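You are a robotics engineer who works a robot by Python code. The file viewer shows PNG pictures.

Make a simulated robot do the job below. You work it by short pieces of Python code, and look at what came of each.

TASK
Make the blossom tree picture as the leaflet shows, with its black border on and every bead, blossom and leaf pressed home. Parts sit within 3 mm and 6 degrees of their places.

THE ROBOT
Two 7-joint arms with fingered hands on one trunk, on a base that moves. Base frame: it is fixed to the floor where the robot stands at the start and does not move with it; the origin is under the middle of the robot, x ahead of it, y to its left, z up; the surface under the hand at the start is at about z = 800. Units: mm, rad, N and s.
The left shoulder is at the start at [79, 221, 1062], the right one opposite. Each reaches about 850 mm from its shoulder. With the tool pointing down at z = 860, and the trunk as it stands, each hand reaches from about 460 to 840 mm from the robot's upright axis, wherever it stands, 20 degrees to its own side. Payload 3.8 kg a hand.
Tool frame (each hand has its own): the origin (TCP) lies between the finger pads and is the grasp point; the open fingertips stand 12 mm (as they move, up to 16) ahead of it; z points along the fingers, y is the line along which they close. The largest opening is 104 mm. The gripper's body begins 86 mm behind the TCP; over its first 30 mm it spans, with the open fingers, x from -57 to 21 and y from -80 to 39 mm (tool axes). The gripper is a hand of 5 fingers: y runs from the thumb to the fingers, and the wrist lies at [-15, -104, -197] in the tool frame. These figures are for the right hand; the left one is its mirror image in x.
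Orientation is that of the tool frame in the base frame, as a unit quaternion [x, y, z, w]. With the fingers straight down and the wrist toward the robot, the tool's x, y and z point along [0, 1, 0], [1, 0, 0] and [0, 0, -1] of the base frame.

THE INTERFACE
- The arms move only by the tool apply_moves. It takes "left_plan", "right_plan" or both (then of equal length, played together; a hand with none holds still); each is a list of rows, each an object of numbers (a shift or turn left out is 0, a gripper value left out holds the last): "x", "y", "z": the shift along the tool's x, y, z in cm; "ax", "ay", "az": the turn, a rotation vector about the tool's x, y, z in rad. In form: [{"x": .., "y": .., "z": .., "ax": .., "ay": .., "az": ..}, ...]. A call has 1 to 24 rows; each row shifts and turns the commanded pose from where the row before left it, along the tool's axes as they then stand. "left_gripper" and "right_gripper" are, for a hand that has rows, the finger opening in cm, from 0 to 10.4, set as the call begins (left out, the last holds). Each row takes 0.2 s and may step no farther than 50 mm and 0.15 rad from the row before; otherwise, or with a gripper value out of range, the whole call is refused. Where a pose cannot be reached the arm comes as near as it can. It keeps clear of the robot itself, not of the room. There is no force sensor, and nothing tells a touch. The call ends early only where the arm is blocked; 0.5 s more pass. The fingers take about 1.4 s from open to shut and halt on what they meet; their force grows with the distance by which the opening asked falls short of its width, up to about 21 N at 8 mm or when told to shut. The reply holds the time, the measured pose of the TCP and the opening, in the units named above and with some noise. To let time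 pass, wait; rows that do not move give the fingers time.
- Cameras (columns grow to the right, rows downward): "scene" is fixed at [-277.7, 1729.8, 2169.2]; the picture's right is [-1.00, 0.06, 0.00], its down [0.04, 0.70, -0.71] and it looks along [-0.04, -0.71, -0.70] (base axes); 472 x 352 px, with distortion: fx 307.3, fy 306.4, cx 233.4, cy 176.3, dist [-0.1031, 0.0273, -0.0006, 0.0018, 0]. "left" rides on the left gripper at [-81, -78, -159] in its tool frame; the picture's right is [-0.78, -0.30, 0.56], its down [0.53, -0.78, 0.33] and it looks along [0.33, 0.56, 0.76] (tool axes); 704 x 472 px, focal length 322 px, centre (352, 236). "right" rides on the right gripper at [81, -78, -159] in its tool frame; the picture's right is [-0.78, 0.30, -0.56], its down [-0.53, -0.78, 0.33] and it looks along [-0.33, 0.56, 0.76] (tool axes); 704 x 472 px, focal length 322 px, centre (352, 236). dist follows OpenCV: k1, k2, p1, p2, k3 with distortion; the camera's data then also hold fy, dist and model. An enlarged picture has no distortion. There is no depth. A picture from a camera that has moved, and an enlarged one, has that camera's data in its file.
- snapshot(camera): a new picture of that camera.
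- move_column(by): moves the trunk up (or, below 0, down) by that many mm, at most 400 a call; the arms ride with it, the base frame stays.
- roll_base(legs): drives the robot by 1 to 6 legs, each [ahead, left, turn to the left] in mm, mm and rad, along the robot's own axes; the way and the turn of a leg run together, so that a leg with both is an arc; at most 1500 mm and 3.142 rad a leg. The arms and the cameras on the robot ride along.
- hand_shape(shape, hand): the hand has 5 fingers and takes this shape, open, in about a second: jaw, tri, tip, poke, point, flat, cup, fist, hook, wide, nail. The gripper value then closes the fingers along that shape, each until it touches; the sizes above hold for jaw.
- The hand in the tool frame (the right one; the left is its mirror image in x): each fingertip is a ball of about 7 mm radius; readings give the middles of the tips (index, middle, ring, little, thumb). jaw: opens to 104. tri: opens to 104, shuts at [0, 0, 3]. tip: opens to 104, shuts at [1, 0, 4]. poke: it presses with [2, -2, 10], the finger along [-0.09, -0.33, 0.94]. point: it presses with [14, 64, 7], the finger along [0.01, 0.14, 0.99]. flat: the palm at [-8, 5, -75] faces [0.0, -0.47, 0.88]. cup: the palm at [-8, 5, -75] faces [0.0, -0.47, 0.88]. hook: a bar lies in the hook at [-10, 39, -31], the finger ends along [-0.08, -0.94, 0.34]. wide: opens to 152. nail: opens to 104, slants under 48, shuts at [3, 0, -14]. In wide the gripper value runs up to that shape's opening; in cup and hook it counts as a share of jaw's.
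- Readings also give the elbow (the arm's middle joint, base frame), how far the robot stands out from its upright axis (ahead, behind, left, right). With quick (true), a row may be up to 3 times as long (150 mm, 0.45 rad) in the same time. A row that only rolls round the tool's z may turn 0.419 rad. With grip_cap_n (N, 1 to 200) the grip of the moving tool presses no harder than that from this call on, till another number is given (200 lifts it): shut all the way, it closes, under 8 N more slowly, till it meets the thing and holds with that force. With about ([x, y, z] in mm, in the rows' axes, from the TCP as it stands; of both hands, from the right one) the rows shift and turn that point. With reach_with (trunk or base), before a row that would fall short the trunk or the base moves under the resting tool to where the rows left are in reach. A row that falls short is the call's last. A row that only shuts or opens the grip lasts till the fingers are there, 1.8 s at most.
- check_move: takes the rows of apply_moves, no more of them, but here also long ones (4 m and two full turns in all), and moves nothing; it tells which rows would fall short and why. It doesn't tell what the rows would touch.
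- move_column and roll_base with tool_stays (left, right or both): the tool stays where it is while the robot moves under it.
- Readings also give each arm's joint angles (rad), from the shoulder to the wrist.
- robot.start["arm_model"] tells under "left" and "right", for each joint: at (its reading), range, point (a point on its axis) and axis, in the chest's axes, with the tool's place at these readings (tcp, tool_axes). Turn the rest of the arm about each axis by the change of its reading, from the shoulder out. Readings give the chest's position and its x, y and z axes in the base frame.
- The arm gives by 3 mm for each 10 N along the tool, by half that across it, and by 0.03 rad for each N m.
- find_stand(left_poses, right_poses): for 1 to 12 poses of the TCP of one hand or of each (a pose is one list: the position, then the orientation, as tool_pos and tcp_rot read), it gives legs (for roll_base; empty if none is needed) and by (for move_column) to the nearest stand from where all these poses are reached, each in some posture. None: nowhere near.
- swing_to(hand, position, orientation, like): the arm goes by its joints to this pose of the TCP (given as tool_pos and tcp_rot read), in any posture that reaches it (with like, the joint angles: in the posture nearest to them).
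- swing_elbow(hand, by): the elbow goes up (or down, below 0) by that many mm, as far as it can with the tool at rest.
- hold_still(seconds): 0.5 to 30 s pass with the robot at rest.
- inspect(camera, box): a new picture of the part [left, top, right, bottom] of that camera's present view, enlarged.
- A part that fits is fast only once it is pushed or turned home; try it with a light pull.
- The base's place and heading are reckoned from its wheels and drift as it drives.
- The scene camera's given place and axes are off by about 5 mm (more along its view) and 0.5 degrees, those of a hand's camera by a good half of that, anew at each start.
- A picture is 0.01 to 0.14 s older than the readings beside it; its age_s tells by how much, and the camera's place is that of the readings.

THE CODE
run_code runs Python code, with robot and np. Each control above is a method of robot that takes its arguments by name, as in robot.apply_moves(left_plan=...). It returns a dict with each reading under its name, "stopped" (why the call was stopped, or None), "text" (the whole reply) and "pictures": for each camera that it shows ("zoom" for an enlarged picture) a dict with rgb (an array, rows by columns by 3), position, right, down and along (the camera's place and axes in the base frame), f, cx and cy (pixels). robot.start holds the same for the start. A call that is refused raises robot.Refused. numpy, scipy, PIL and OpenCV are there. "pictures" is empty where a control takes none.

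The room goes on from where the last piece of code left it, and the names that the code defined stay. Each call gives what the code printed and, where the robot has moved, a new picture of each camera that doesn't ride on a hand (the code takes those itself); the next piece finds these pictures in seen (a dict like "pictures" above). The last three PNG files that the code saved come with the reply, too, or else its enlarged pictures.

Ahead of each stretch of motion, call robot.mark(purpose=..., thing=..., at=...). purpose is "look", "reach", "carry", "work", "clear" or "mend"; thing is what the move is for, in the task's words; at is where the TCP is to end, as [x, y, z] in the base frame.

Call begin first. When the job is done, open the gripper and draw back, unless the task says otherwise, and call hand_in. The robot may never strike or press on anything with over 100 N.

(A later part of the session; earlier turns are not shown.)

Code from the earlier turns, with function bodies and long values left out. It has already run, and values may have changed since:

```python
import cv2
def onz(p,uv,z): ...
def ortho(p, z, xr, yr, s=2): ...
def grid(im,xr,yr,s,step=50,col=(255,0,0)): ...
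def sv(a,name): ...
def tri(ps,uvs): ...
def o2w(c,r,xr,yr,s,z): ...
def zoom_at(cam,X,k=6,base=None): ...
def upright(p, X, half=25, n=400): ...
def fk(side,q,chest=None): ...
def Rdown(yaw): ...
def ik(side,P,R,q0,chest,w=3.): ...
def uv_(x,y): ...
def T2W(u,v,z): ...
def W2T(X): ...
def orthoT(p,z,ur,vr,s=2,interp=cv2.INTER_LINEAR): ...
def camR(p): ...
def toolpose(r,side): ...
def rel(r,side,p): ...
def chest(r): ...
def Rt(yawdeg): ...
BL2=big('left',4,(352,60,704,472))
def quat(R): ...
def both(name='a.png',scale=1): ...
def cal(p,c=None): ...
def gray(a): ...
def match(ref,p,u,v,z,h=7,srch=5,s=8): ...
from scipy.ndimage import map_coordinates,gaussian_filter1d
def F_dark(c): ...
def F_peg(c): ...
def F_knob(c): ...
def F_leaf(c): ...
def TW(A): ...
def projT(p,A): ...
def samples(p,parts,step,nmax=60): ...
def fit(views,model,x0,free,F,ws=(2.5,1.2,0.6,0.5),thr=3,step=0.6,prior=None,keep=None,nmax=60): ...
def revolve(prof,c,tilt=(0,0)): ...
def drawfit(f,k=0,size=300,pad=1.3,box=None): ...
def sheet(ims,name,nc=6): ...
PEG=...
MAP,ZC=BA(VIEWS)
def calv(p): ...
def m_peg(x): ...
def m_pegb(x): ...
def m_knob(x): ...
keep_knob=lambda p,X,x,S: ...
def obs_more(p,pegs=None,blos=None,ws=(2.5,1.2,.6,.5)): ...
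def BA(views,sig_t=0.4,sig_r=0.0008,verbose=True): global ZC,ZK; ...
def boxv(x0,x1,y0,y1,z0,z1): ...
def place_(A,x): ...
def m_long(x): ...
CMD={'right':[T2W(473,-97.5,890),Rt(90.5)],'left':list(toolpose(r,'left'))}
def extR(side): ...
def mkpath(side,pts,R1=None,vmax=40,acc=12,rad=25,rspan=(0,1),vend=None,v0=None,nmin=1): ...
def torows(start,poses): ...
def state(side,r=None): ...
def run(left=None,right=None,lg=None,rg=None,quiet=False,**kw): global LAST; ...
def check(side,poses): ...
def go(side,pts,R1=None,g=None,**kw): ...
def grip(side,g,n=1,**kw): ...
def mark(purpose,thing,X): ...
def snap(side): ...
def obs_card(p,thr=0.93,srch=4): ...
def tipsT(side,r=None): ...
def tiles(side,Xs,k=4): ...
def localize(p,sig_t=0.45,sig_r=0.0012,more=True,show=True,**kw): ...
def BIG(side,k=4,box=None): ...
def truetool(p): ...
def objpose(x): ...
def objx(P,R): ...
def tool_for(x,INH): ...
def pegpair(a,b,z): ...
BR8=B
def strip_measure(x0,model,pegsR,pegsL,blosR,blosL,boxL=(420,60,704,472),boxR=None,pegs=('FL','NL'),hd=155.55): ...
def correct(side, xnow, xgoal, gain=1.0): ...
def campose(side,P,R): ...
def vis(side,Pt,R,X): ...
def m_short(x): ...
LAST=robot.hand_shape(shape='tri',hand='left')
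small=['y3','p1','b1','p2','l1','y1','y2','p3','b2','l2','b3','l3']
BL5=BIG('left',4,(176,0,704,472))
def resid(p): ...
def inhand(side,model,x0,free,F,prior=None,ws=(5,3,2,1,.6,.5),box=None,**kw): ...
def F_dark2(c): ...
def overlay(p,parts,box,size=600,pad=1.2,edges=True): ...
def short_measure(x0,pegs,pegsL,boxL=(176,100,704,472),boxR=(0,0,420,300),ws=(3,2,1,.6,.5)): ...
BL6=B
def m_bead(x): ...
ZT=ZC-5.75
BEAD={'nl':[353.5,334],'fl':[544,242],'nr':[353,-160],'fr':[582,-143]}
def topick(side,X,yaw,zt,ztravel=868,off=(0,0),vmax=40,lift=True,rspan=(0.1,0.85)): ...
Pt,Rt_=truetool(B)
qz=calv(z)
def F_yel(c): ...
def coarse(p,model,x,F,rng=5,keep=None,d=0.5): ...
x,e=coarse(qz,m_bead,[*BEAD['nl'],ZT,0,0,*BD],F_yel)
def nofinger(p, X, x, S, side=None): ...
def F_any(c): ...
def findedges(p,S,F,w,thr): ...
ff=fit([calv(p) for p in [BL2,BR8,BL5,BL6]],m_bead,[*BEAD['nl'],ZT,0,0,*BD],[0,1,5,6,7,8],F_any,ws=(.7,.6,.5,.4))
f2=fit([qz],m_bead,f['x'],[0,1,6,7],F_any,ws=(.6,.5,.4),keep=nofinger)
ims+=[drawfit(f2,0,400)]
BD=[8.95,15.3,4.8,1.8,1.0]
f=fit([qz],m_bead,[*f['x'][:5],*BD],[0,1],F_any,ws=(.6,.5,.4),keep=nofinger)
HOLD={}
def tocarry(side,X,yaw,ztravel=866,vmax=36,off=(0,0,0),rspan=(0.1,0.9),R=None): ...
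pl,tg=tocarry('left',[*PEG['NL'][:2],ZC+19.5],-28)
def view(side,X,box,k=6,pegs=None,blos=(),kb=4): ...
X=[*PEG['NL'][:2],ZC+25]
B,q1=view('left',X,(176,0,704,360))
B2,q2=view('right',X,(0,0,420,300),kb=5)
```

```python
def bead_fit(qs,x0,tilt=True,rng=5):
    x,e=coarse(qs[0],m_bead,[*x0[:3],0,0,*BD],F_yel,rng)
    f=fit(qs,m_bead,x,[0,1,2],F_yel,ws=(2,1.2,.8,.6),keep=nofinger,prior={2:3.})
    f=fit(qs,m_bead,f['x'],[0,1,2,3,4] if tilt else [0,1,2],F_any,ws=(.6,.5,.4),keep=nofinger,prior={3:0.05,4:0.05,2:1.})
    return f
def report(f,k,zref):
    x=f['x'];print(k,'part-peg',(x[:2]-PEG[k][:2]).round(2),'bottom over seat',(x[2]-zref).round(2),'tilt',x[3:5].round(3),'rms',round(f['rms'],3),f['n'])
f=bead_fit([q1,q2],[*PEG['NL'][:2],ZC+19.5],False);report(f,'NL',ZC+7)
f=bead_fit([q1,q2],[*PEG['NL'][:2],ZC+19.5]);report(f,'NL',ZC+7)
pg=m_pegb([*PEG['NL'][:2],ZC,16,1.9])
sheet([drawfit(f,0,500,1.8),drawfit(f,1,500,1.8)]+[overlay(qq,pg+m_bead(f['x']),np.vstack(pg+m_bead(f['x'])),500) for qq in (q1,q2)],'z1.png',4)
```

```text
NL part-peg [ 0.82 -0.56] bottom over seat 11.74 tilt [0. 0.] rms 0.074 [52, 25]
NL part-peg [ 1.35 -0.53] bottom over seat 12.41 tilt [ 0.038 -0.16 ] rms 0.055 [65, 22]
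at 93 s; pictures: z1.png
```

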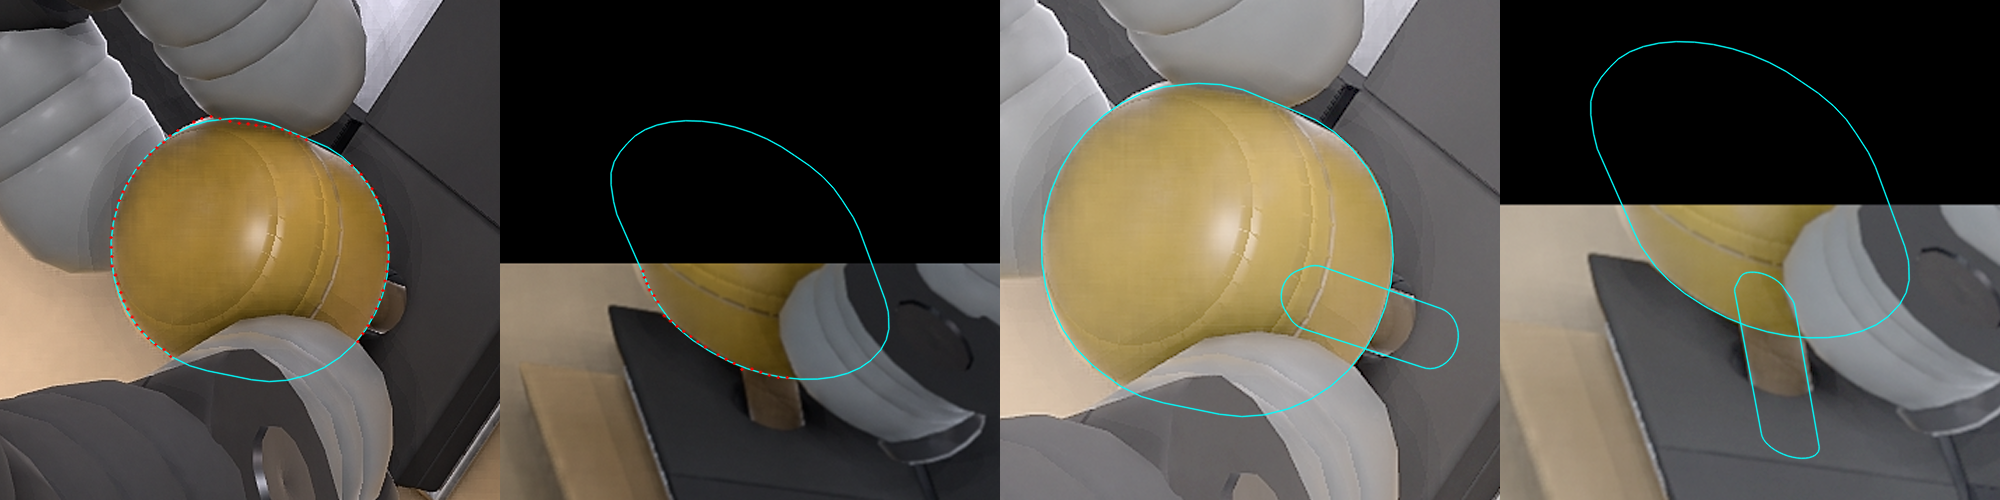

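```python
def nudge(side,d,steps=None,**kw):
    Pc,Rc=CMD[side];d=np.array(d,float)
    zs=steps or [d[2]]
    return run(**{side:[(Pc+TW([d[0],d[1],z_]),Rc) for z_ in zs]},**kw)
nudge('left',[-0.75,0.5,-2.0])
X=[*PEG['NL'][:2],ZC+22]
B,q1=view('left',X,(176,0,704,360));B2,q2=view('right',X,(0,0,420,300),kb=5)
f=bead_fit([q1,q2],[*PEG['NL'][:2],ZC+16.7],False);report(f,'NL',ZC+7)
sheet([drawfit(f,0,400,1.8),drawfit(f,1,400,1.8)],'z1.png',4)
```

```text
left t=93.9 T=[329.38 210.61 847.9 ] err=[0.34 0.75 0.85] rot_err(mrad)=[-0.2 -2.8  1.2] w=10.3 stop=None n 1
left loc n 23 [ 1.   0.5 -1.7] [-0.25 -0.46  0.31] rms 0.041
right loc n 24 [-2.  -0.2  0.8] [-0.35 -1.23 -0.97] rms 0.041
NL part-peg [0.66 0.47] bottom over seat 10.48 tilt [0. 0.] rms 0.059 [53, 24]
at 94 s; pictures: scene, z1.png
```

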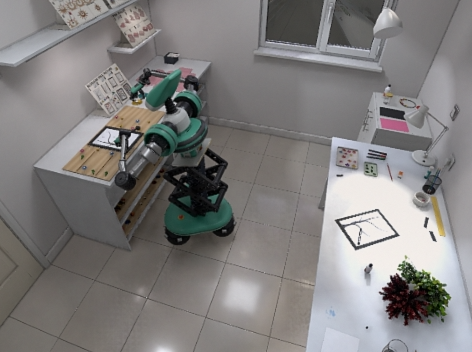

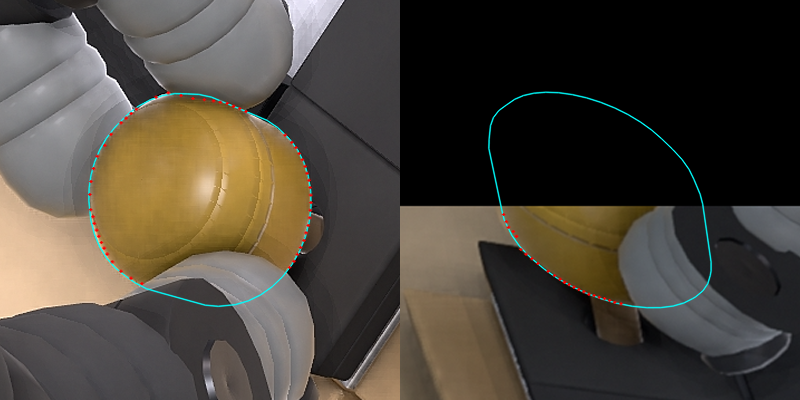

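```python
nudge('left',[-0.5,-0.3,0],steps=[-1,-2.5,-4.2,-6])
X=[*PEG['NL'][:2],ZC+17]
B,q1=view('left',X,(176,0,704,360));B2,q2=view('right',X,(0,0,420,300),kb=5)
f=bead_fit([q1,q2],[*PEG['NL'][:2],ZC+11.7],False);report(f,'NL',ZC+7)
Pt,Rt_=truetool(B);print('in tool',Rt_.T@(TW(f['x'][:3])-Pt),LAST['left_fingertips'])
sheet([drawfit(f,0,400,1.8),drawfit(f,1,400,1.8)],'z1.png',4)
```

```text
left t=95.1 T=[329.08 209.02 841.  ] err=[ 0.54 -0.53 -0.05] rot_err(mrad)=[-0.2 -2.8  1.2] w=10.3 stop=None n 4
left loc n 23 [ 0.3 -1.1 -1.1] [ 0.37 -0.57 -0.74] rms 0.034
right loc n 24 [-1.8 -0.3  0.9] [-0.38 -1.26 -0.92] rms 0.04
NL part-peg [-0.24 -0.16] bottom over seat 4.65 tilt [0. 0.] rms 0.071 [55, 38]
in tool [-0.1044888  -0.13787694 11.95790106] [[-8.9, 11.5, 3.8], [9.4, 11.2, 3.9], [25.2, -4.1, -65.9], [37.2, -6.5, -70.9], [0.0, -14.1, 2.6]]
at 95 s; pictures: scene, z1.png
```

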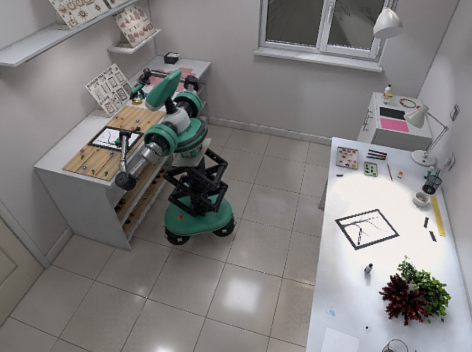

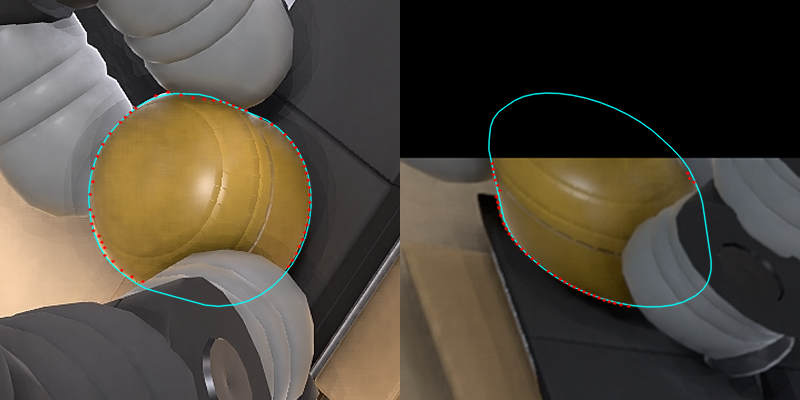

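```python
mark('work','bead',W2T(CMD['left'][0])+np.array([0,0,-5]))
nudge('left',[0,0,0],steps=[-2.5,-5,-7])
X=[*PEG['NL'][:2],ZC+14]
B,q1=view('left',X,(176,0,704,360));B2,q2=view('right',X,(0,0,420,300),kb=5)
f=bead_fit([q1,q2],[*PEG['NL'][:2],ZC+7.5],False);report(f,'NL',ZC+7)
Pt,Rt_=truetool(B);print('in tool',Rt_.T@(TW(f['x'][:3])-Pt),LAST['left_fingertips'])
sheet([drawfit(f,0,400,1.8),drawfit(f,1,400,1.8)],'z1.png',4)
```

```text
left t=96.2 T=[328.43 210.28 838.  ] err=[-0.1   0.73  3.95] rot_err(mrad)=[-0.4 -5.6  3.1] w=11.7 stop=None n 3
left loc n 23 [-1.5  0.8  0.3] [ 0.91 -0.31 -0.8 ] rms 0.037
right loc n 24 [-1.6 -0.6  1.4] [-0.3  -1.19 -0.91] rms 0.035
NL part-peg [-0.07  0.1 ] bottom over seat 1.88 tilt [0. 0.] rms 0.082 [55, 47]
in tool [ 0.16410245 -0.01067559 10.58608929] [[-9.4, 12.0, 2.3], [9.4, 11.2, 3.9], [25.2, -4.1, -65.9], [37.2, -6.5, -70.9], [0.0, -14.1, 2.6]]
at 96 s; pictures: scene, z1.png
```

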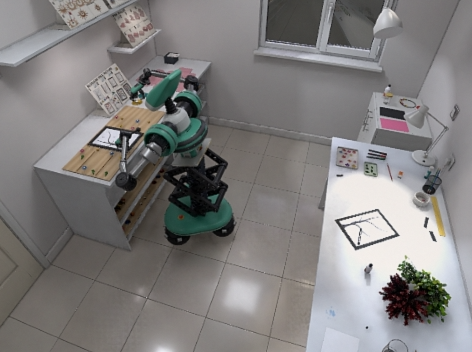

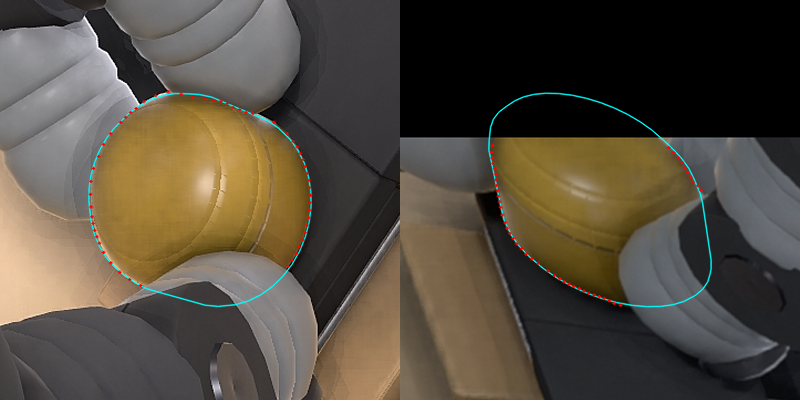

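```python
nudge('left',[0,0,0],steps=[0,0,-1.5,-3],lg=0,grip_cap_n=20)
B,q1=view('left',X,(176,0,704,360));B2,q2=view('right',X,(0,0,420,300),kb=5)
f=bead_fit([q1,q2],[*PEG['NL'][:2],ZC+7.5],False);report(f,'NL',ZC+7)
Pt,Rt_=truetool(B);print('in tool',Rt_.T@(TW(f['x'][:3])-Pt),LAST['left_fingertips'])
sheet([drawfit(f,0,400,1.8),drawfit(f,1,400,1.8)],'z1.png',4)
```

```text
left t=97.2 T=[328.78 210.19 835.9 ] err=[0.25 0.64 4.85] rot_err(mrad)=[-2.  -6.9  3.1] w=9.7 stop=None n 4
left loc n 23 [-0.9 -0.2 -1.9] [ 0.09  0.57 -1.16] rms 0.035
right loc n 24 [-2.3 -0.5 -0.4] [ 0.62  0.75 -0.21] rms 0.035
NL part-peg [-0.02  0.12] bottom over seat 1.77 tilt [0. 0.] rms 0.095 [51, 39]
in tool [0.40244997 0.24618037 9.93319795] [[-8.5, 10.3, 2.9], [9.7, 10.1, 2.9], [25.4, -3.8, -64.9], [37.2, -6.5, -70.9], [-0.3, -13.0, 3.2]]
at 97 s; pictures: scene, z1.png
```

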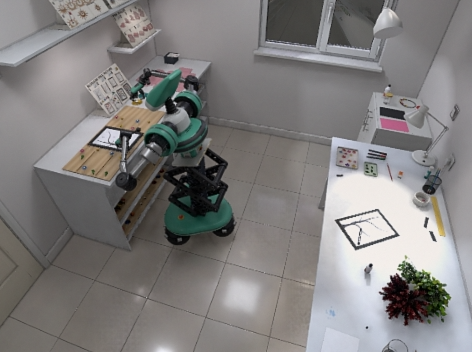

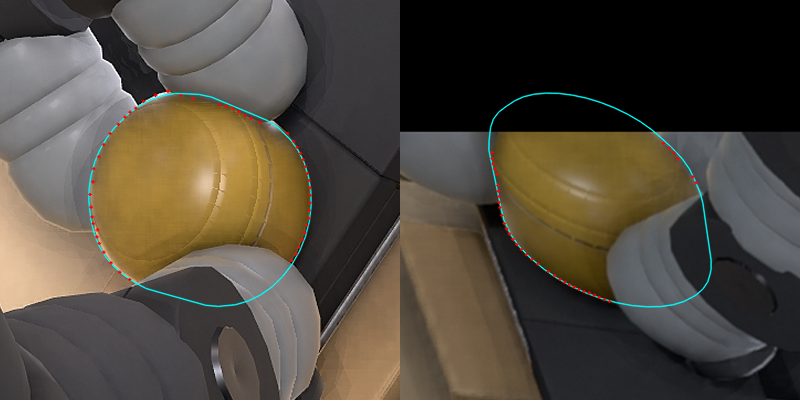

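```python
Pc,Rc=CMD['left'];c=W2T(Pc)
mark('work','bead',[c[0],c[1],846])
run(left=[(TW([c[0],c[1],z_]),Rc) for z_ in (835,837,843,851,856)],lg=24,grip_cap_n=200)
B,q1=view('left',X,(176,0,704,360));B2,q2=view('right',X,(0,0,420,300),kb=5)
f=bead_fit([q1,q2],[*PEG['NL'][:2],ZC+8.5],False);report(f,'NL',ZC+7)
ims=[drawfit(f,0,400,1.8),drawfit(f,1,400,1.8)]
run(left=[(TW([c[0]+0.3,c[1]-0.2,z_]),Rc) for z_ in (856,855,852,849,846)],lg=0)
print(LAST['left_fingertips'])
B,q1=view('left',X,(176,0,704,360));B2,q2=view('right',X,(0,0,420,300),kb=5)
f=bead_fit([q1,q2],[*PEG['NL'][:2],ZC+8],False);report(f,'NL',ZC+7)
ims+=[drawfit(f,0,400,2.2),drawfit(f,1,400,2.2)];sheet(ims,'z1.png',4)
```

```text
left t=98.7 T=[328.41 209.75 856.4 ] err=[-0.13  0.19  0.4 ] rot_err(mrad)=[1.5 1.3 3.1] w=25.4 stop=None n 5
left loc n 22 [ 0.5 -0.1 -0.4] [ 0.63  0.9  -1.84] rms 0.04
right loc n 24 [-0.2 -0.5 -0.7] [0.01 0.34 0.27] rms 0.035
NL part-peg [ 0.01 -0.09] bottom over seat 1.98 tilt [0. 0.] rms 0.079 [83, 62]
left t=101.0 T=[327.92 210.53 850.1 ] err=[-0.91  1.18  4.1 ] rot_err(mrad)=[-0.4 -5.6  3.1] w=0.0 stop=None n 5
[[-8.5, 4.0, 4.5], [9.0, 1.2, 2.6], [24.4, -6.8, -62.3], [36.3, -7.4, -68.0], [-1.3, -1.8, 0.5]]
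left loc n 23 [ 0.3 -2.2  1.8] [ 0.69  0.35 -1.03] rms 0.04
right loc n 24 [-2.  -0.9 -0.9] [ 1.07 -0.04  0.48] rms 0.039
NL part-peg [ 0.03 -0.02] bottom over seat 1.92 tilt [0. 0.] rms 0.047 [39, 63]
at 101 s; pictures: scene, z1.png
```

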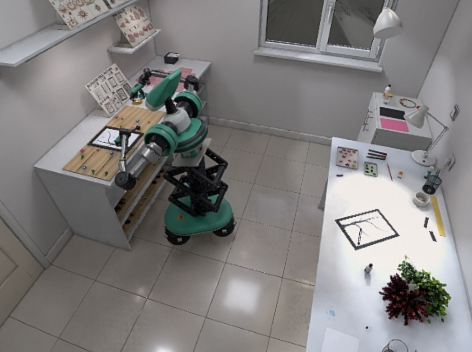

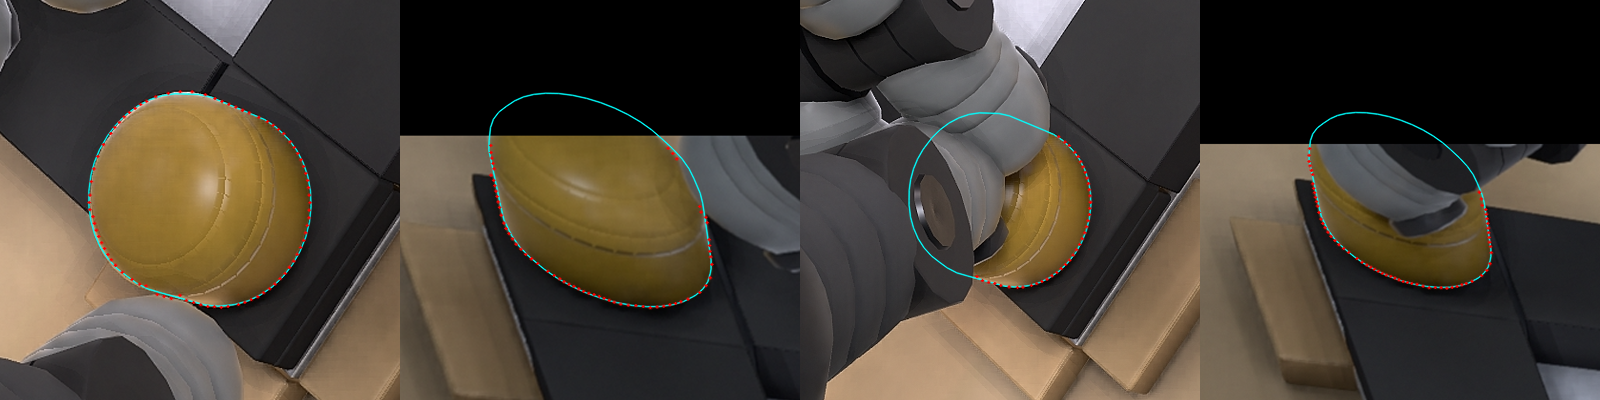

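```python
nudge('left',[0,0,0],steps=[-2,-4.5])
print(LAST['left_fingertips'])
B,q1=view('left',X,(176,0,704,360));B2,q2=view('right',X,(0,0,420,300),kb=5)
f=bead_fit([q1,q2],[*PEG['NL'][:2],ZC+8],False);report(f,'NL',ZC+7);print(W2T(truetool(B)[0]))
sheet([drawfit(f,0,400,2.2),drawfit(f,1,400,2.2)],'z1.png',4)
```

```text
left t=101.9 T=[327.61 209.9  849.2 ] err=[-1.22  0.54  7.7 ] rot_err(mrad)=[-2.  -6.9  3.1] w=0.0 stop=None n 2
[[-7.0, 3.7, 4.4], [9.5, 0.4, 1.9], [25.1, -5.1, -64.4], [37.2, -5.7, -68.7], [-1.3, -1.8, 0.5]]
left loc n 23 [ 0.9 -3.3 -0.2] [ 0.59 -0.52 -1.07] rms 0.042
right loc n 24 [-1.  -2.5  1.6] [-0.11 -1.02  0.09] rms 0.031
NL part-peg [0.05 0.  ] bottom over seat 1.9 tilt [0. 0.] rms 0.049 [39, 65]
[327.95545894 209.37147599 850.33993663]
at 102 s; pictures: scene, z1.png
```

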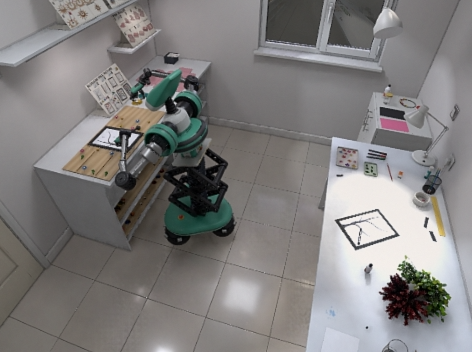

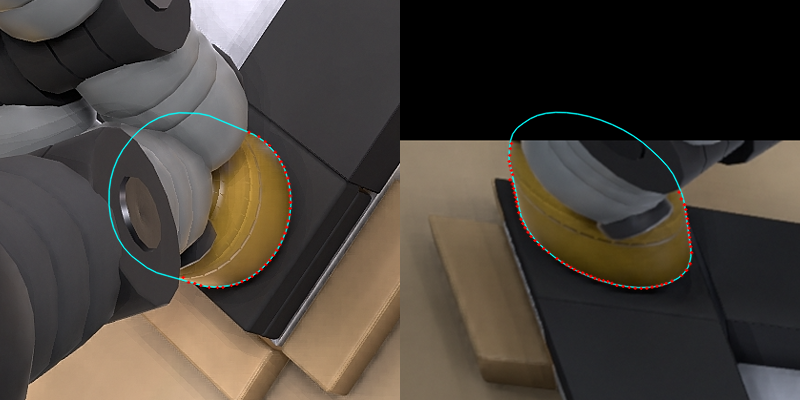

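```python
def ringscan(q,c,r_,zs):
    a=np.arctan2(*(W2T(q['position'])[:2]-c[:2])[::-1])+np.linspace(-0.5,0.5,40);o=[]
    for z_ in zs:
        G=(projT(q,np.stack([c[0]+r_*np.cos(a),c[1]+r_*np.sin(a),np.full_like(a,c[2]+z_)],1))-.5).astype(np.float32)
        o.append(cv2.remap(q['rgb'],G[None,:,0],G[None,:,1],1)[0,:,2].mean())
    return np.array(o)
zs=np.arange(4,11,0.1)
for qq,c in [(q1,f['x'][:3]),(q2,f['x'][:3]),(calv(BL6),np.array([354.4,334.5,ZT])),(calv(BR8),np.array([354.4,334.5,ZT]))]:
    o=ringscan(qq,c,8.95,zs);o=o-gaussian_filter1d(o,8);print(zs[o.argmax()].round(1),o.max().round(1))
sv(np.zeros((8,8,3),np.uint8),'z1.png')
```

```text
8.1 29.0
7.8 6.5
8.5 42.0
8.4 13.0
at 102 s; pictures: z1.png
```

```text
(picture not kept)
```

```python
def search(side,targets,us,vs,zs,yaws,n=12):
    best=[]
    for u_ in us:
      for v_ in vs:
        for z_ in zs:
          for yw in yaws:
            m=[vis(side,[u_,v_,z_],Rt(yw),X) for X in targets];best.append((min(a for a,_ in m),u_,v_,z_,yw,np.round([a for a,_ in m]),np.round([d for _,d in m])))
    for b_ in sorted(best,key=lambda t:-t[0])[:n]: print(b_[1:],W2T(campose(side,TW(b_[1:4]),Rt(b_[4]))['position']).round())
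search('left',[[*PEG['NR'][:2],840],[*PEG['FR'][:2],840]],(450,500,545),(243,280,320),(880,920,960),(-20,-30,-45,-60,-75))
print()
search('right',[[*PEG['FL'][:2],840]],(500,540,585),(-143,-100),(880,920,960),(20,30,45,60,75))
```

```text
(450, 243, 960, -60, array([53., 41.]), array([393., 494.])) [ 341.  270. 1120.]
(500, 243, 960, -60, array([28., 58.]), array([398., 466.])) [ 391.  270. 1120.]
(450, 243, 960, -45, array([28., 91.]), array([373., 481.])) [ 338.  241. 1120.]
(450, 280, 960, -60, array([23., 62.]), array([420., 516.])) [ 341.  307. 1120.]
(450, 280, 960, -45, array([19., 76.]), array([398., 501.])) [ 338.  278. 1120.]
(450, 320, 960, -75, array([19., 29.]), array([472., 554.])) [ 352.  374. 1120.]
(450, 243, 920, -45, array([15., 78.]), array([344., 459.])) [ 338.  241. 1080.]
(450, 243, 920, -60, array([15., 52.]), array([366., 473.])) [ 341.  270. 1080.]
(500, 243, 960, -75, array([33., 11.]), array([419., 477.])) [ 402.  297. 1120.]
(500, 280, 960, -75, array([11., 30.]), array([446., 502.])) [ 402.  334. 1120.]
(450, 280, 960, -75, array([40., 10.]), array([441., 527.])) [ 352.  334. 1120.]
(450, 280, 920, -75, array([ 8., 20.]), array([417., 507.])) [ 352.  334. 1080.]

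(500, -100, 960, 60, array([92.]), array([502.])) [ 391. -127. 1118.]
(585, -100, 920, 75, array([86.]), array([460.])) [ 487. -155. 1078.]
(585, -143, 960, 75, array([84.]), array([515.])) [ 487. -198. 1118.]
(540, -100, 960, 60, array([83.]), array([483.])) [ 431. -127. 1118.]
(540, -100, 880, 75, array([83.]), array([459.])) [ 442. -155. 1038.]
(540, -143, 920, 75, array([82.]), array([511.])) [ 442. -198. 1078.]
(585, -100, 960, 75, array([81.]), array([482.])) [ 487. -155. 1118.]
(540, -143, 960, 75, array([78.]), array([530.])) [ 442. -198. 1118.]
(500, -143, 880, 75, array([77.]), array([511.])) [ 402. -198. 1038.]
(500, -100, 920, 60, array([72.]), array([481.])) [ 391. -127. 1078.]
(500, -143, 920, 75, array([71.]), array([528.])) [ 402. -198. 1078.]
(585, -100, 960, 60, array([71.]), array([466.])) [ 476. -127. 1118.]
at 102 s; pictures: none, as the robot has not moved
```

```python
c=W2T(CMD['left'][0])
pl=mkpath('left',[[c[0],c[1],880],[490,243,960]],Rt(-60),vmax=30,acc=8,v0=7,rad=30,rspan=(0.15,1))
pr,tg=topick('right',BEAD['nr'],48,824.3,ztravel=870,off=(0,0),lift=False,vmax=32)
print(len(pl),len(pr),check('left',pl),check('right',pr))
mark('clear','bead',[c[0],c[1],870])
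run(left=pl[:3],quiet=True)
mark('reach','bead',tg)
LAST=robot.hand_shape(shape='tri',hand='right')
run(left=pl[3:],right=pr,lg=30,rg=30)
print(LAST['right_joint angles'],W2T(LAST['right_elbow']),W2T(LAST['left_elbow']))
def atpick(side,X,model,x0,F,box=None,blos=(),**kw):
    B=BIG(side,4,box);q=localize(B,pegs=small,blos=list(blos),sig_t=0.9,sig_r=0.0015)
    Pt,Rt_=truetool(B);z=tiles(side,[X],6)[0];z['dv']=B['dv'];qz=calv(z)
    print('TCP',W2T(Pt).round(2),'tips over tray',(W2T(Pt+np.array(LAST[side+'_fingertips'])@Rt_.T)[[0,1,4],2]-ZT).round(1),LAST[side+'_fingertips'])
    return B,qz,Pt,Rt_
B,qz,Pt,Rt_=atpick('right',[*BEAD['nr'],ZT+8],None,None,None,box=(0,0,528,360),blos=['pkR2','yeR2','blR','yeR1'])
x,e=coarse(qz,m_bead,[*BEAD['nr'],ZT,0,0,*BD],F_yel);f=fit([qz],m_bead,x,[0,1],F_any,ws=(.7,.5,.4),keep=nofinger);print(f['x'][:3].round(2),'in tool',(Rt_.T@(TW(f['x'][:3])-Pt)).round(2))
a,b=both()
```

```text
11 10 ['every row is in reach', 'left fingertips at the last pose, as now bent (base frame): [[535.0, 65.0, 956.0], [552.0, 73.0, 958.0], [566.0, 81.0, 1024.0], [577.0, 84.0, 1029.0], [541.0, 73.0, 959.0]]'] ['every row is in reach', 'right fingertips at the last pose, as now bent (base frame): [[299.0, -255.0, 837.0], [283.0, -276.0, 872.0], [288.0, -292.0, 880.0], [292.0, -304.0, 886.0], [262.0, -275.0, 839.0]]']
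left t=107.4 T=[489.8  243.21 958.1 ] err=[-0.2   0.21 -1.9 ] rot_err(mrad)=[1.  2.6 6.4] w=30.1 stop=None n 10
right t=107.4 T=[ 353.41 -161.44  824.7 ] err=[-0.8  -0.35  0.4 ] rot_err(mrad)=[-2.4 -1.6 -1.4] w=30.4 stop=None n 10
[1.319, 1.571, -1.206, 2.178, 1.672, -0.836, -0.3] [  10.78156931 -413.41320463 1058.6       ] [211.36789966 478.69462186 978.6       ]
right loc n 14 [-0.5 -1.8  0.6] [ 0.59 -0.45 -0.35] rms 0.042
TCP [ 352.65 -161.79  823.93] tips over tray [7.4 7.3 8.4] [[9.3, 21.6, 4.4], [-9.1, 21.3, 4.6], [-24.2, -7.2, -56.5], [-36.5, -8.7, -62.0], [0.1, -23.0, 3.5]]
[ 354.34 -161.07  812.08] in tool [-0.74  1.67 11.85]
at 107 s; pictures: scene, a.png
```

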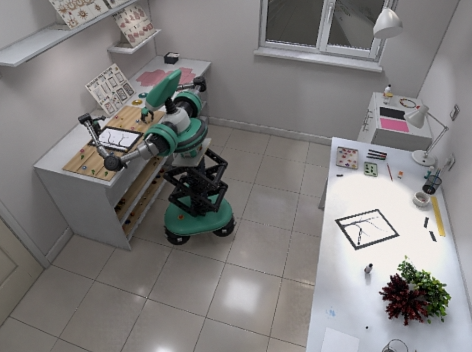

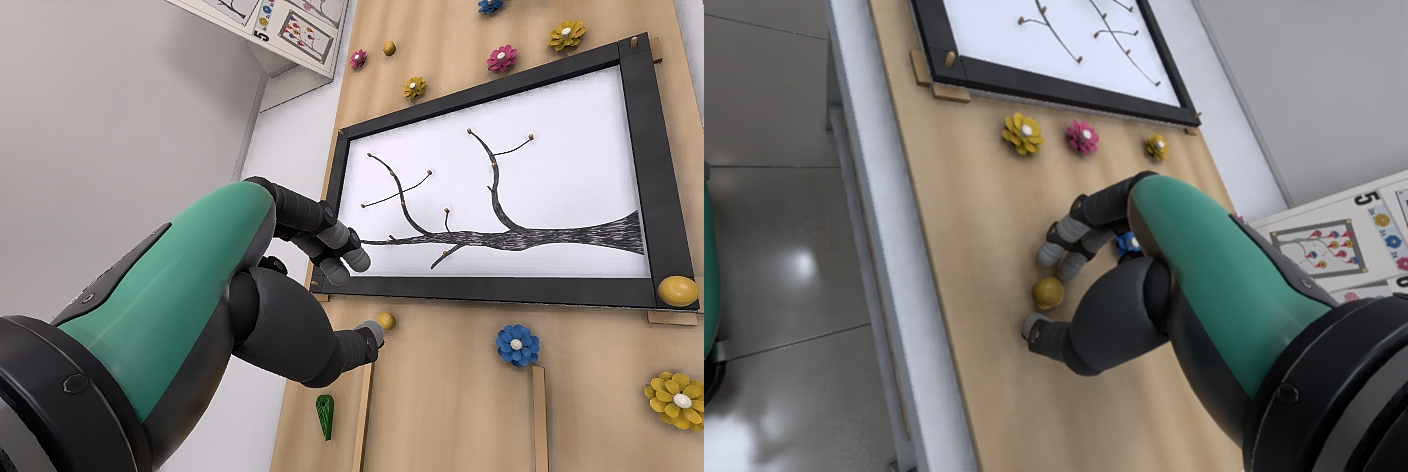

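```python
run(right=[tuple(CMD['right'])]*4,rg=2,grip_cap_n=9)
HOLD['right']=np.array([0,-0.1,11.9])
pl,tg=tocarry('right',[*PEG['NR'][:2],ZC+18.5],48)
print(len(pl),check('right',pl))
mark('carry','bead',tg)
run(right=pl);print(LAST['right_fingertips'])
BOX={'left':(300,20,704,340),'right':(0,0,528,360)}
def bead_measure(side,k,h,boxes=None,show=True):
    other='left' if side=='right' else 'right';bx=boxes or BOX
    X=[*PEG[k][:2],ZC+7+h+7]
    B,q1=view(side,X,bx[side]);B2,q2=view(other,X,bx[other],kb=4)
    f=bead_fit([q1,q2],[*PEG[k][:2],ZC+7+h],False);report(f,k,ZC+7)
    Pt,Rt_=truetool(B);print('in tool',(Rt_.T@(TW(f['x'][:3])-Pt)).round(2),'TCP',W2T(Pt).round(2))
    pg=m_pegb([*PEG[k][:2],ZC,16,1.9])
    sheet([overlay(qq,pg+m_bead(f['x']),np.vstack(m_bead(f['x'])),400,2.0) for qq in (q1,q2)],'z1.png',4)
    return f,f['x'][:3]-np.array([*PEG[k][:2],ZC+7])
f,d=bead_measure('right','NR',11.5)
```

```text
right t=109.3 T=[ 353.79 -161.31  825.2 ] err=[-0.42 -0.22  0.9 ] rot_err(mrad)=[-2.4 -1.6 -1.4] w=10.5 stop=None n 4
11 ['every row is in reach', 'right fingertips at the last pose, as now bent (base frame): [[312.0, -99.0, 844.0], [322.0, -114.0, 844.0], [314.0, -137.0, 908.0], [318.0, -147.0, 914.0], [294.0, -118.0, 845.0]]']
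right t=111.9 T=[327.37  -5.94 846.9 ] err=[-0.58 -0.66 -1.33] rot_err(mrad)=[-2.4 -1.6 -1.4] w=9.7 stop=None n 11
[[9.3, 9.9, 4.3], [-8.7, 9.8, 4.1], [-25.2, -3.9, -65.1], [-36.9, -6.2, -69.8], [-0.1, -14.8, 3.0]]
right loc n 19 [-0.   0.1  0.2] [ 0.12  0.24 -0.21] rms 0.043
left loc n 23 [ 0.1 -1.1 -1. ] [ 0.18 -0.69  0.46] rms 0.041
NR part-peg [-0.89 -1.08] bottom over seat 11.31 tilt [0. 0.] rms 0.072 [44, 10]
in tool [-0.55 -0.07 12.16] TCP [326.61  -5.97 848.29]
at 112 s; pictures: scene, z1.png
```

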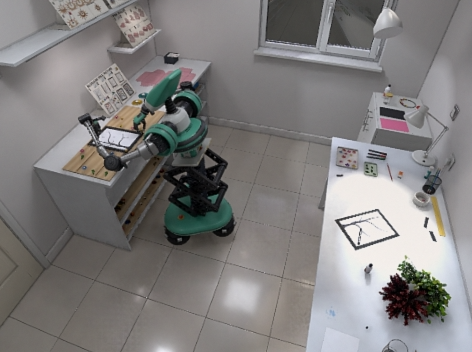

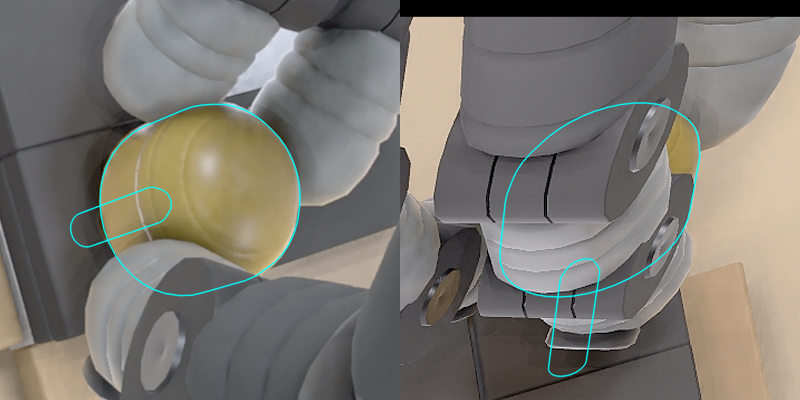

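```python
nudge('right',[0.75,0.85,-1.0])
f,d=bead_measure('right','NR',10.3)
```

```text
right t=112.6 T=[327.86  -4.61 847.7 ] err=[-0.84 -0.18  0.47] rot_err(mrad)=[-2.4 -1.6 -1.4] w=9.7 stop=None n 1
right loc n 19 [-0.4 -0.1 -0.5] [-0.38  0.68  0.36] rms 0.039
left loc n 23 [-0.  -1.  -0.9] [ 0.2  -0.7   0.33] rms 0.041
NR part-peg [-0.21  0.26] bottom over seat 10.84 tilt [0. 0.] rms 0.068 [44, 10]
in tool [-0.48 -0.13 12.03] TCP [327.38  -4.64 847.7 ]
at 113 s; pictures: scene, z1.png
```

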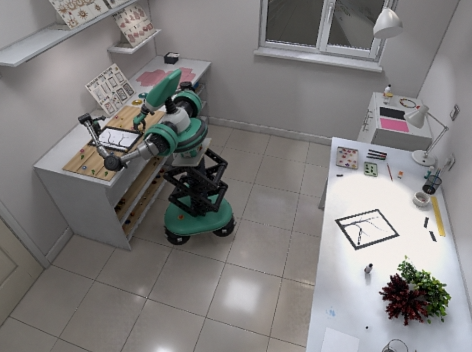

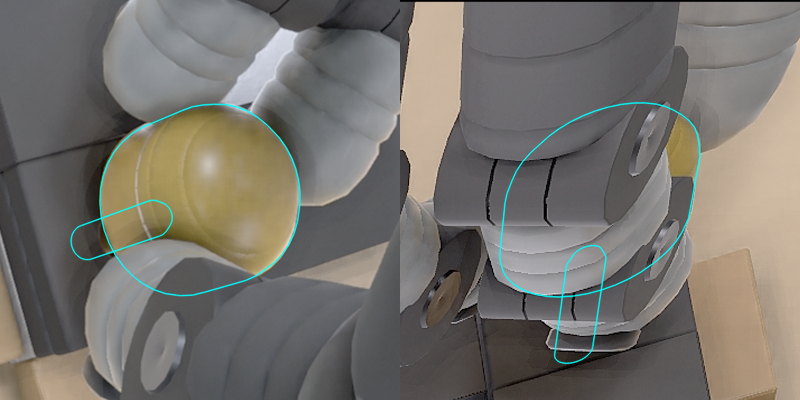

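```python
nudge('right',[0,0,0],steps=[-1.5,-3.5,-5.5,-7.5])
f,d=bead_measure('right','NR',3.5)
mark('work','bead',W2T(CMD['right'][0])+np.array([0,0,-3]))
nudge('right',[0,0,-2])
f,d=bead_measure('right','NR',2.5)
```

```text
right t=113.6 T=[329.44  -4.59 839.7 ] err=[ 0.74 -0.17 -0.03] rot_err(mrad)=[-0.4 -2.  -1.4] w=9.7 stop=None n 4
right loc n 19 [-1.2 -1.2  0.9] [0.18 0.46 0.97] rms 0.043
left loc n 23 [ 0.2 -1.2 -1. ] [ 0.37 -0.7   0.21] rms 0.04
NR part-peg [ 0.41 -0.01] bottom over seat 3.65 tilt [0. 0.] rms 0.075 [45, 12]
in tool [-0.45 -0.33 11.92] TCP [328.16  -4.78 840.4 ]
right t=114.1 T=[328.44  -5.05 837.  ] err=[-0.27 -0.62 -0.73] rot_err(mrad)=[-2.4 -1.6 -1.4] w=9.7 stop=None n 1
right loc n 19 [-1.1  0.1 -0.1] [ 0.3  -0.45 -0.08] rms 0.054
left loc n 23 [ 0.1 -1.2 -0.9] [ 0.37 -0.76  0.24] rms 0.04
NR part-peg [-0.07 -0.26] bottom over seat 1.44 tilt [0. 0.] rms 0.057 [42, 10]
in tool [-0.5  -0.23 11.91] TCP [327.56  -5.06 838.18]
at 114 s; pictures: scene, z1.png
```

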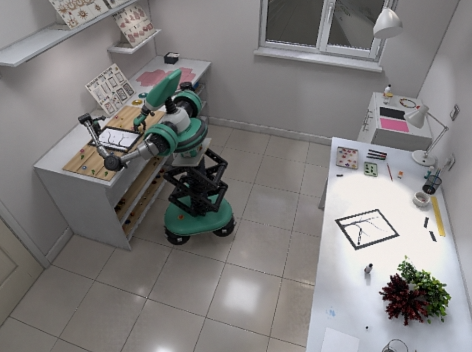

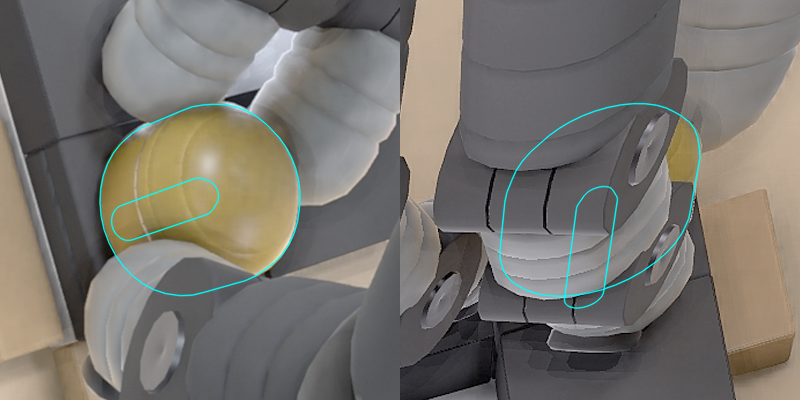

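```python
nudge('right',[0,0,0],steps=[-1.5,-3.2])
f,d=bead_measure('right','NR',1.5);print(LAST['right_fingertips'])
```

```text
right t=115.0 T=[329.38  -4.09 837.3 ] err=[0.67 0.34 2.77] rot_err(mrad)=[-2.8 -3.5 -3.2] w=11.0 stop=None n 2
right loc n 19 [0.6 0.5 1.1] [ 0.11  0.7  -0.44] rms 0.046
left loc n 23 [ 0.2 -1.1 -1.2] [ 0.29 -0.98 -0.01] rms 0.037
NR part-peg [-0.09 -0.09] bottom over seat 1.67 tilt [0. 0.] rms 0.064 [44, 11]
in tool [-0.5  -0.64 10.88] TCP [327.8   -4.6  837.38]
[[8.7, 9.2, 3.5], [-9.4, 10.7, 3.4], [-25.2, -3.9, -65.1], [-36.9, -6.2, -69.8], [-0.1, -14.8, 3.0]]
at 115 s; pictures: scene, z1.png
```

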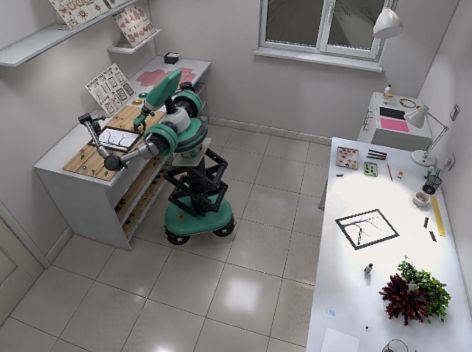

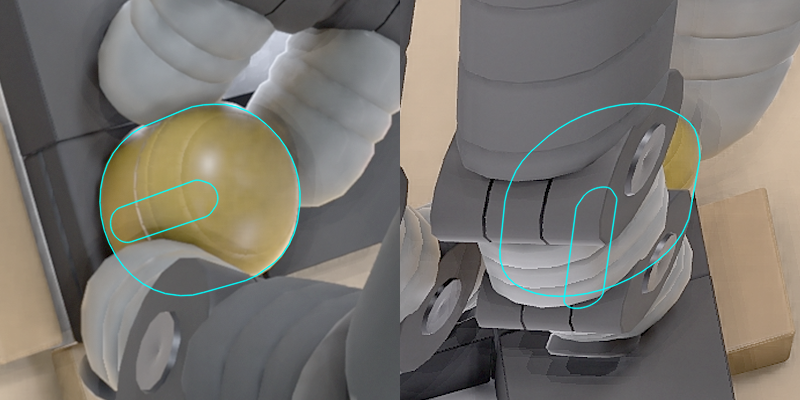

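```python
zb0=tiles('left',[[*PEG['NR'][:2],ZC+7]],6)[0];zr0=tiles('right',[[*PEG['NR'][:2],ZC+7]],5)[0]
nudge('right',[0,0,0],steps=[3,6.5])
f,d=bead_measure('right','NR',2.5);print(LAST['right_fingertips'])
zb1=tiles('left',[[*PEG['NR'][:2],ZC+7]],6)[0];zr1=tiles('right',[[*PEG['NR'][:2],ZC+7]],5)[0]
sv(np.vstack([np.hstack([zb0['rgb'],zb1['rgb']]),np.hstack([zr0['rgb'],zr1['rgb']])]),'z2.png')
```

```text
right t=115.9 T=[328.47  -5.14 840.  ] err=[-0.23 -0.71 -1.03] rot_err(mrad)=[-2.4 -1.6 -3.2] w=11.2 stop=None n 2
right loc n 19 [ 6.2 -1.3  8.9] [-0.45  2.58  1.96] rms 0.056
left loc n 23 [-7.1 -0.2  4. ] [ 0.27 -3.39  1.14] rms 0.049
NR part-peg [-0.01 -0.16] bottom over seat 1.72 tilt [0. 0.] rms 0.063 [46, 10]
in tool [-0.38  0.1  11.93] TCP [327.5   -5.4  838.48]
[[8.8, 10.1, 2.6], [-8.5, 9.6, 4.3], [-25.2, -3.9, -65.1], [-36.9, -6.2, -69.8], [-0.1, -14.8, 3.0]]
at 116 s; pictures: scene, z1.png, z2.png
```

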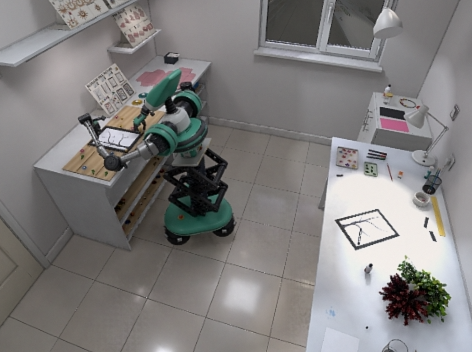

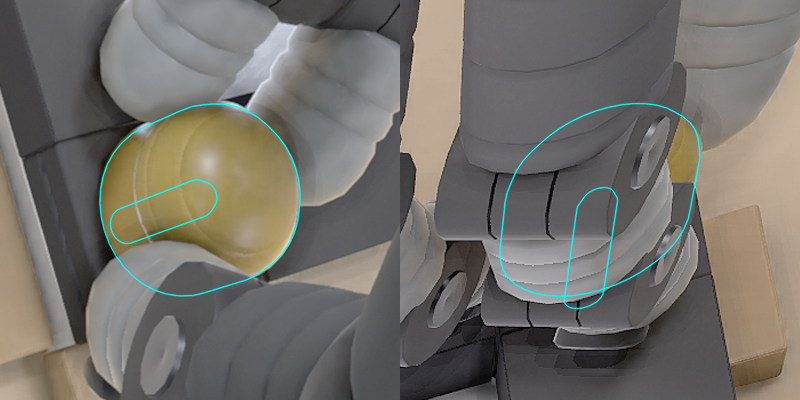

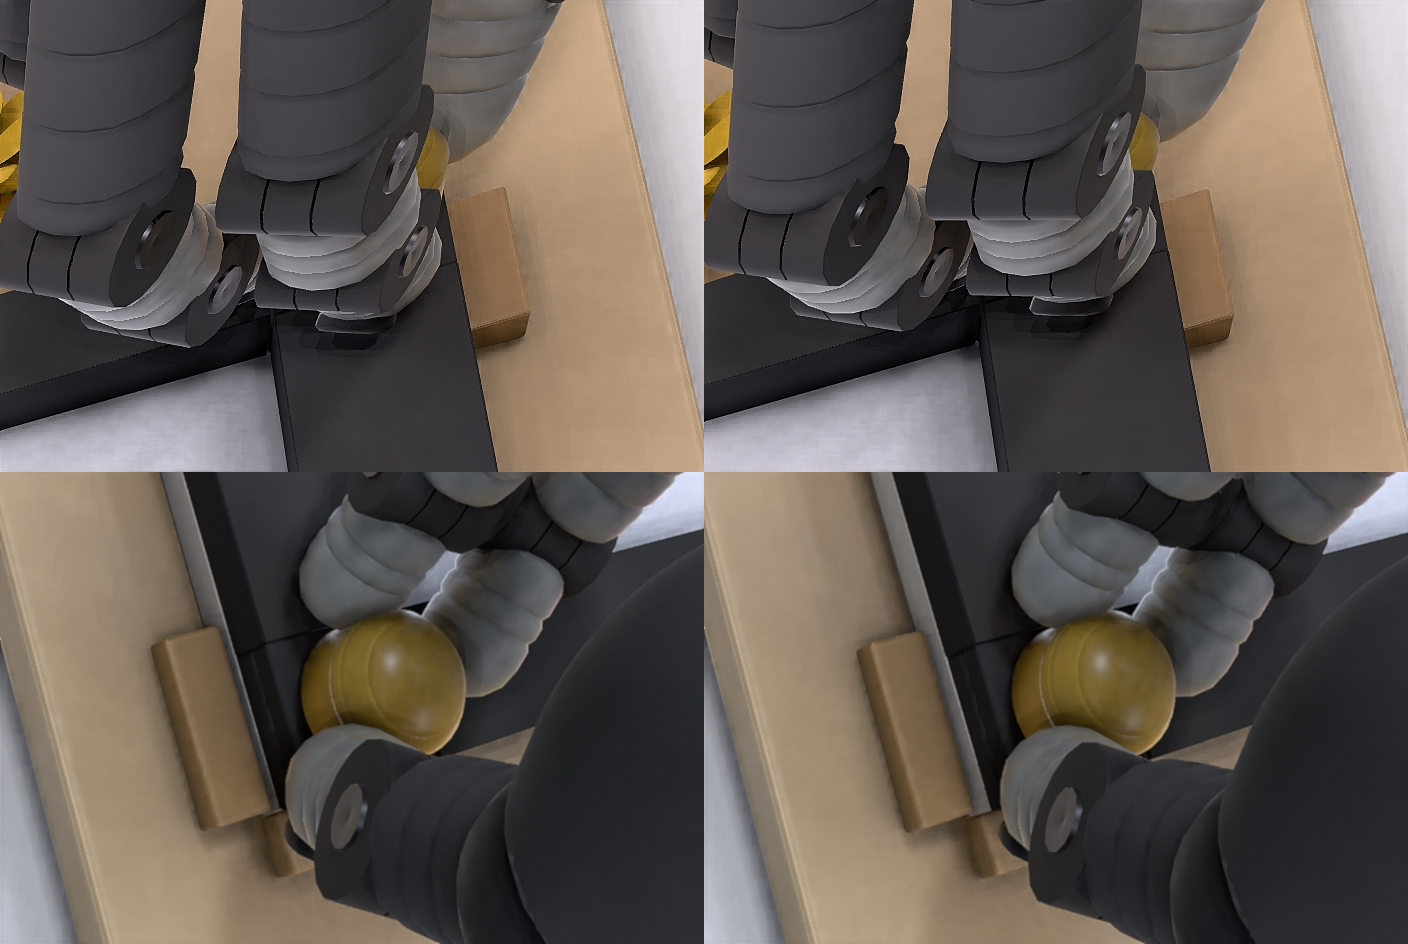

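```python
nudge('right',[0,0,0],steps=[-2,-4.5])
mark('clear','bead',W2T(CMD['right'][0])+np.array([0,0,30]))
grip('right',24,n=1,grip_cap_n=200)
pr,tg=topick('right',BEAD['fr'],45,824.0,ztravel=868,off=(-0.3,1.0))
print(len(pr),check('right',pr))
mark('reach','bead',tg)
run(right=pr,rg=29)
B,qz,Pt,Rt_=atpick('right',[*BEAD['fr'],ZT+8],None,None,None,box=(0,0,528,360),blos=['pkR2','yeR2','blR','yeR1'])
x,e=coarse(qz,m_bead,[*BEAD['fr'],ZT,0,0,*BD],F_yel);f=fit([qz],m_bead,x,[0,1],F_any,ws=(.7,.5,.4),keep=nofinger);print(f['x'][:3].round(2),'in tool',(Rt_.T@(TW(f['x'][:3])-Pt)).round(2))
B2=BIG('left',4,BOX['left']);localize(B2,pegs=small,blos=[],sig_t=0.9,sig_r=0.0015)
a,b=both()
```

```text
right t=116.8 T=[328.85  -5.64 837.1 ] err=[ 0.15 -1.22  0.57] rot_err(mrad)=[-2.4 -1.6 -1.4] w=10.4 stop=None n 2
right t=118.3 T=[328.79  -5.77 836.7 ] err=[ 0.09 -1.34  0.17] rot_err(mrad)=[-2.4 -1.6 -1.4] w=25.7 stop=None n 1
14 ['every row is in reach', 'right fingertips at the last pose, as now bent (base frame): [[521.0, -310.0, 820.0], [526.0, -327.0, 820.0], [510.0, -352.0, 880.0], [514.0, -364.0, 887.0], [487.0, -336.0, 821.0]]']
right t=121.4 T=[ 583.7  -144.96  823.7 ] err=[-0.29 -0.34 -0.3 ] rot_err(mrad)=[-0.9 -3.9 -0.2] w=29.0 stop=None n 14
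right loc n 2 [-0.7 -0.3 -0. ] [-0.77  0.4   0.24] rms 0.008
TCP [ 582.95 -145.02  824.47] tips over tray [8.1 8.6 9.3] [[9.3, 21.3, 4.3], [-9.5, 22.5, 3.9], [-24.7, -7.5, -55.9], [-35.7, -7.7, -61.3], [-1.2, -22.9, 3.0]]
[ 585.35 -143.61  812.08] in tool [-0.68  2.66 12.4 ]
left loc n 23 [-0.1 -1.7 -1.9] [ 0.78 -1.23  0.07] rms 0.039
at 121 s; pictures: scene, a.png
```

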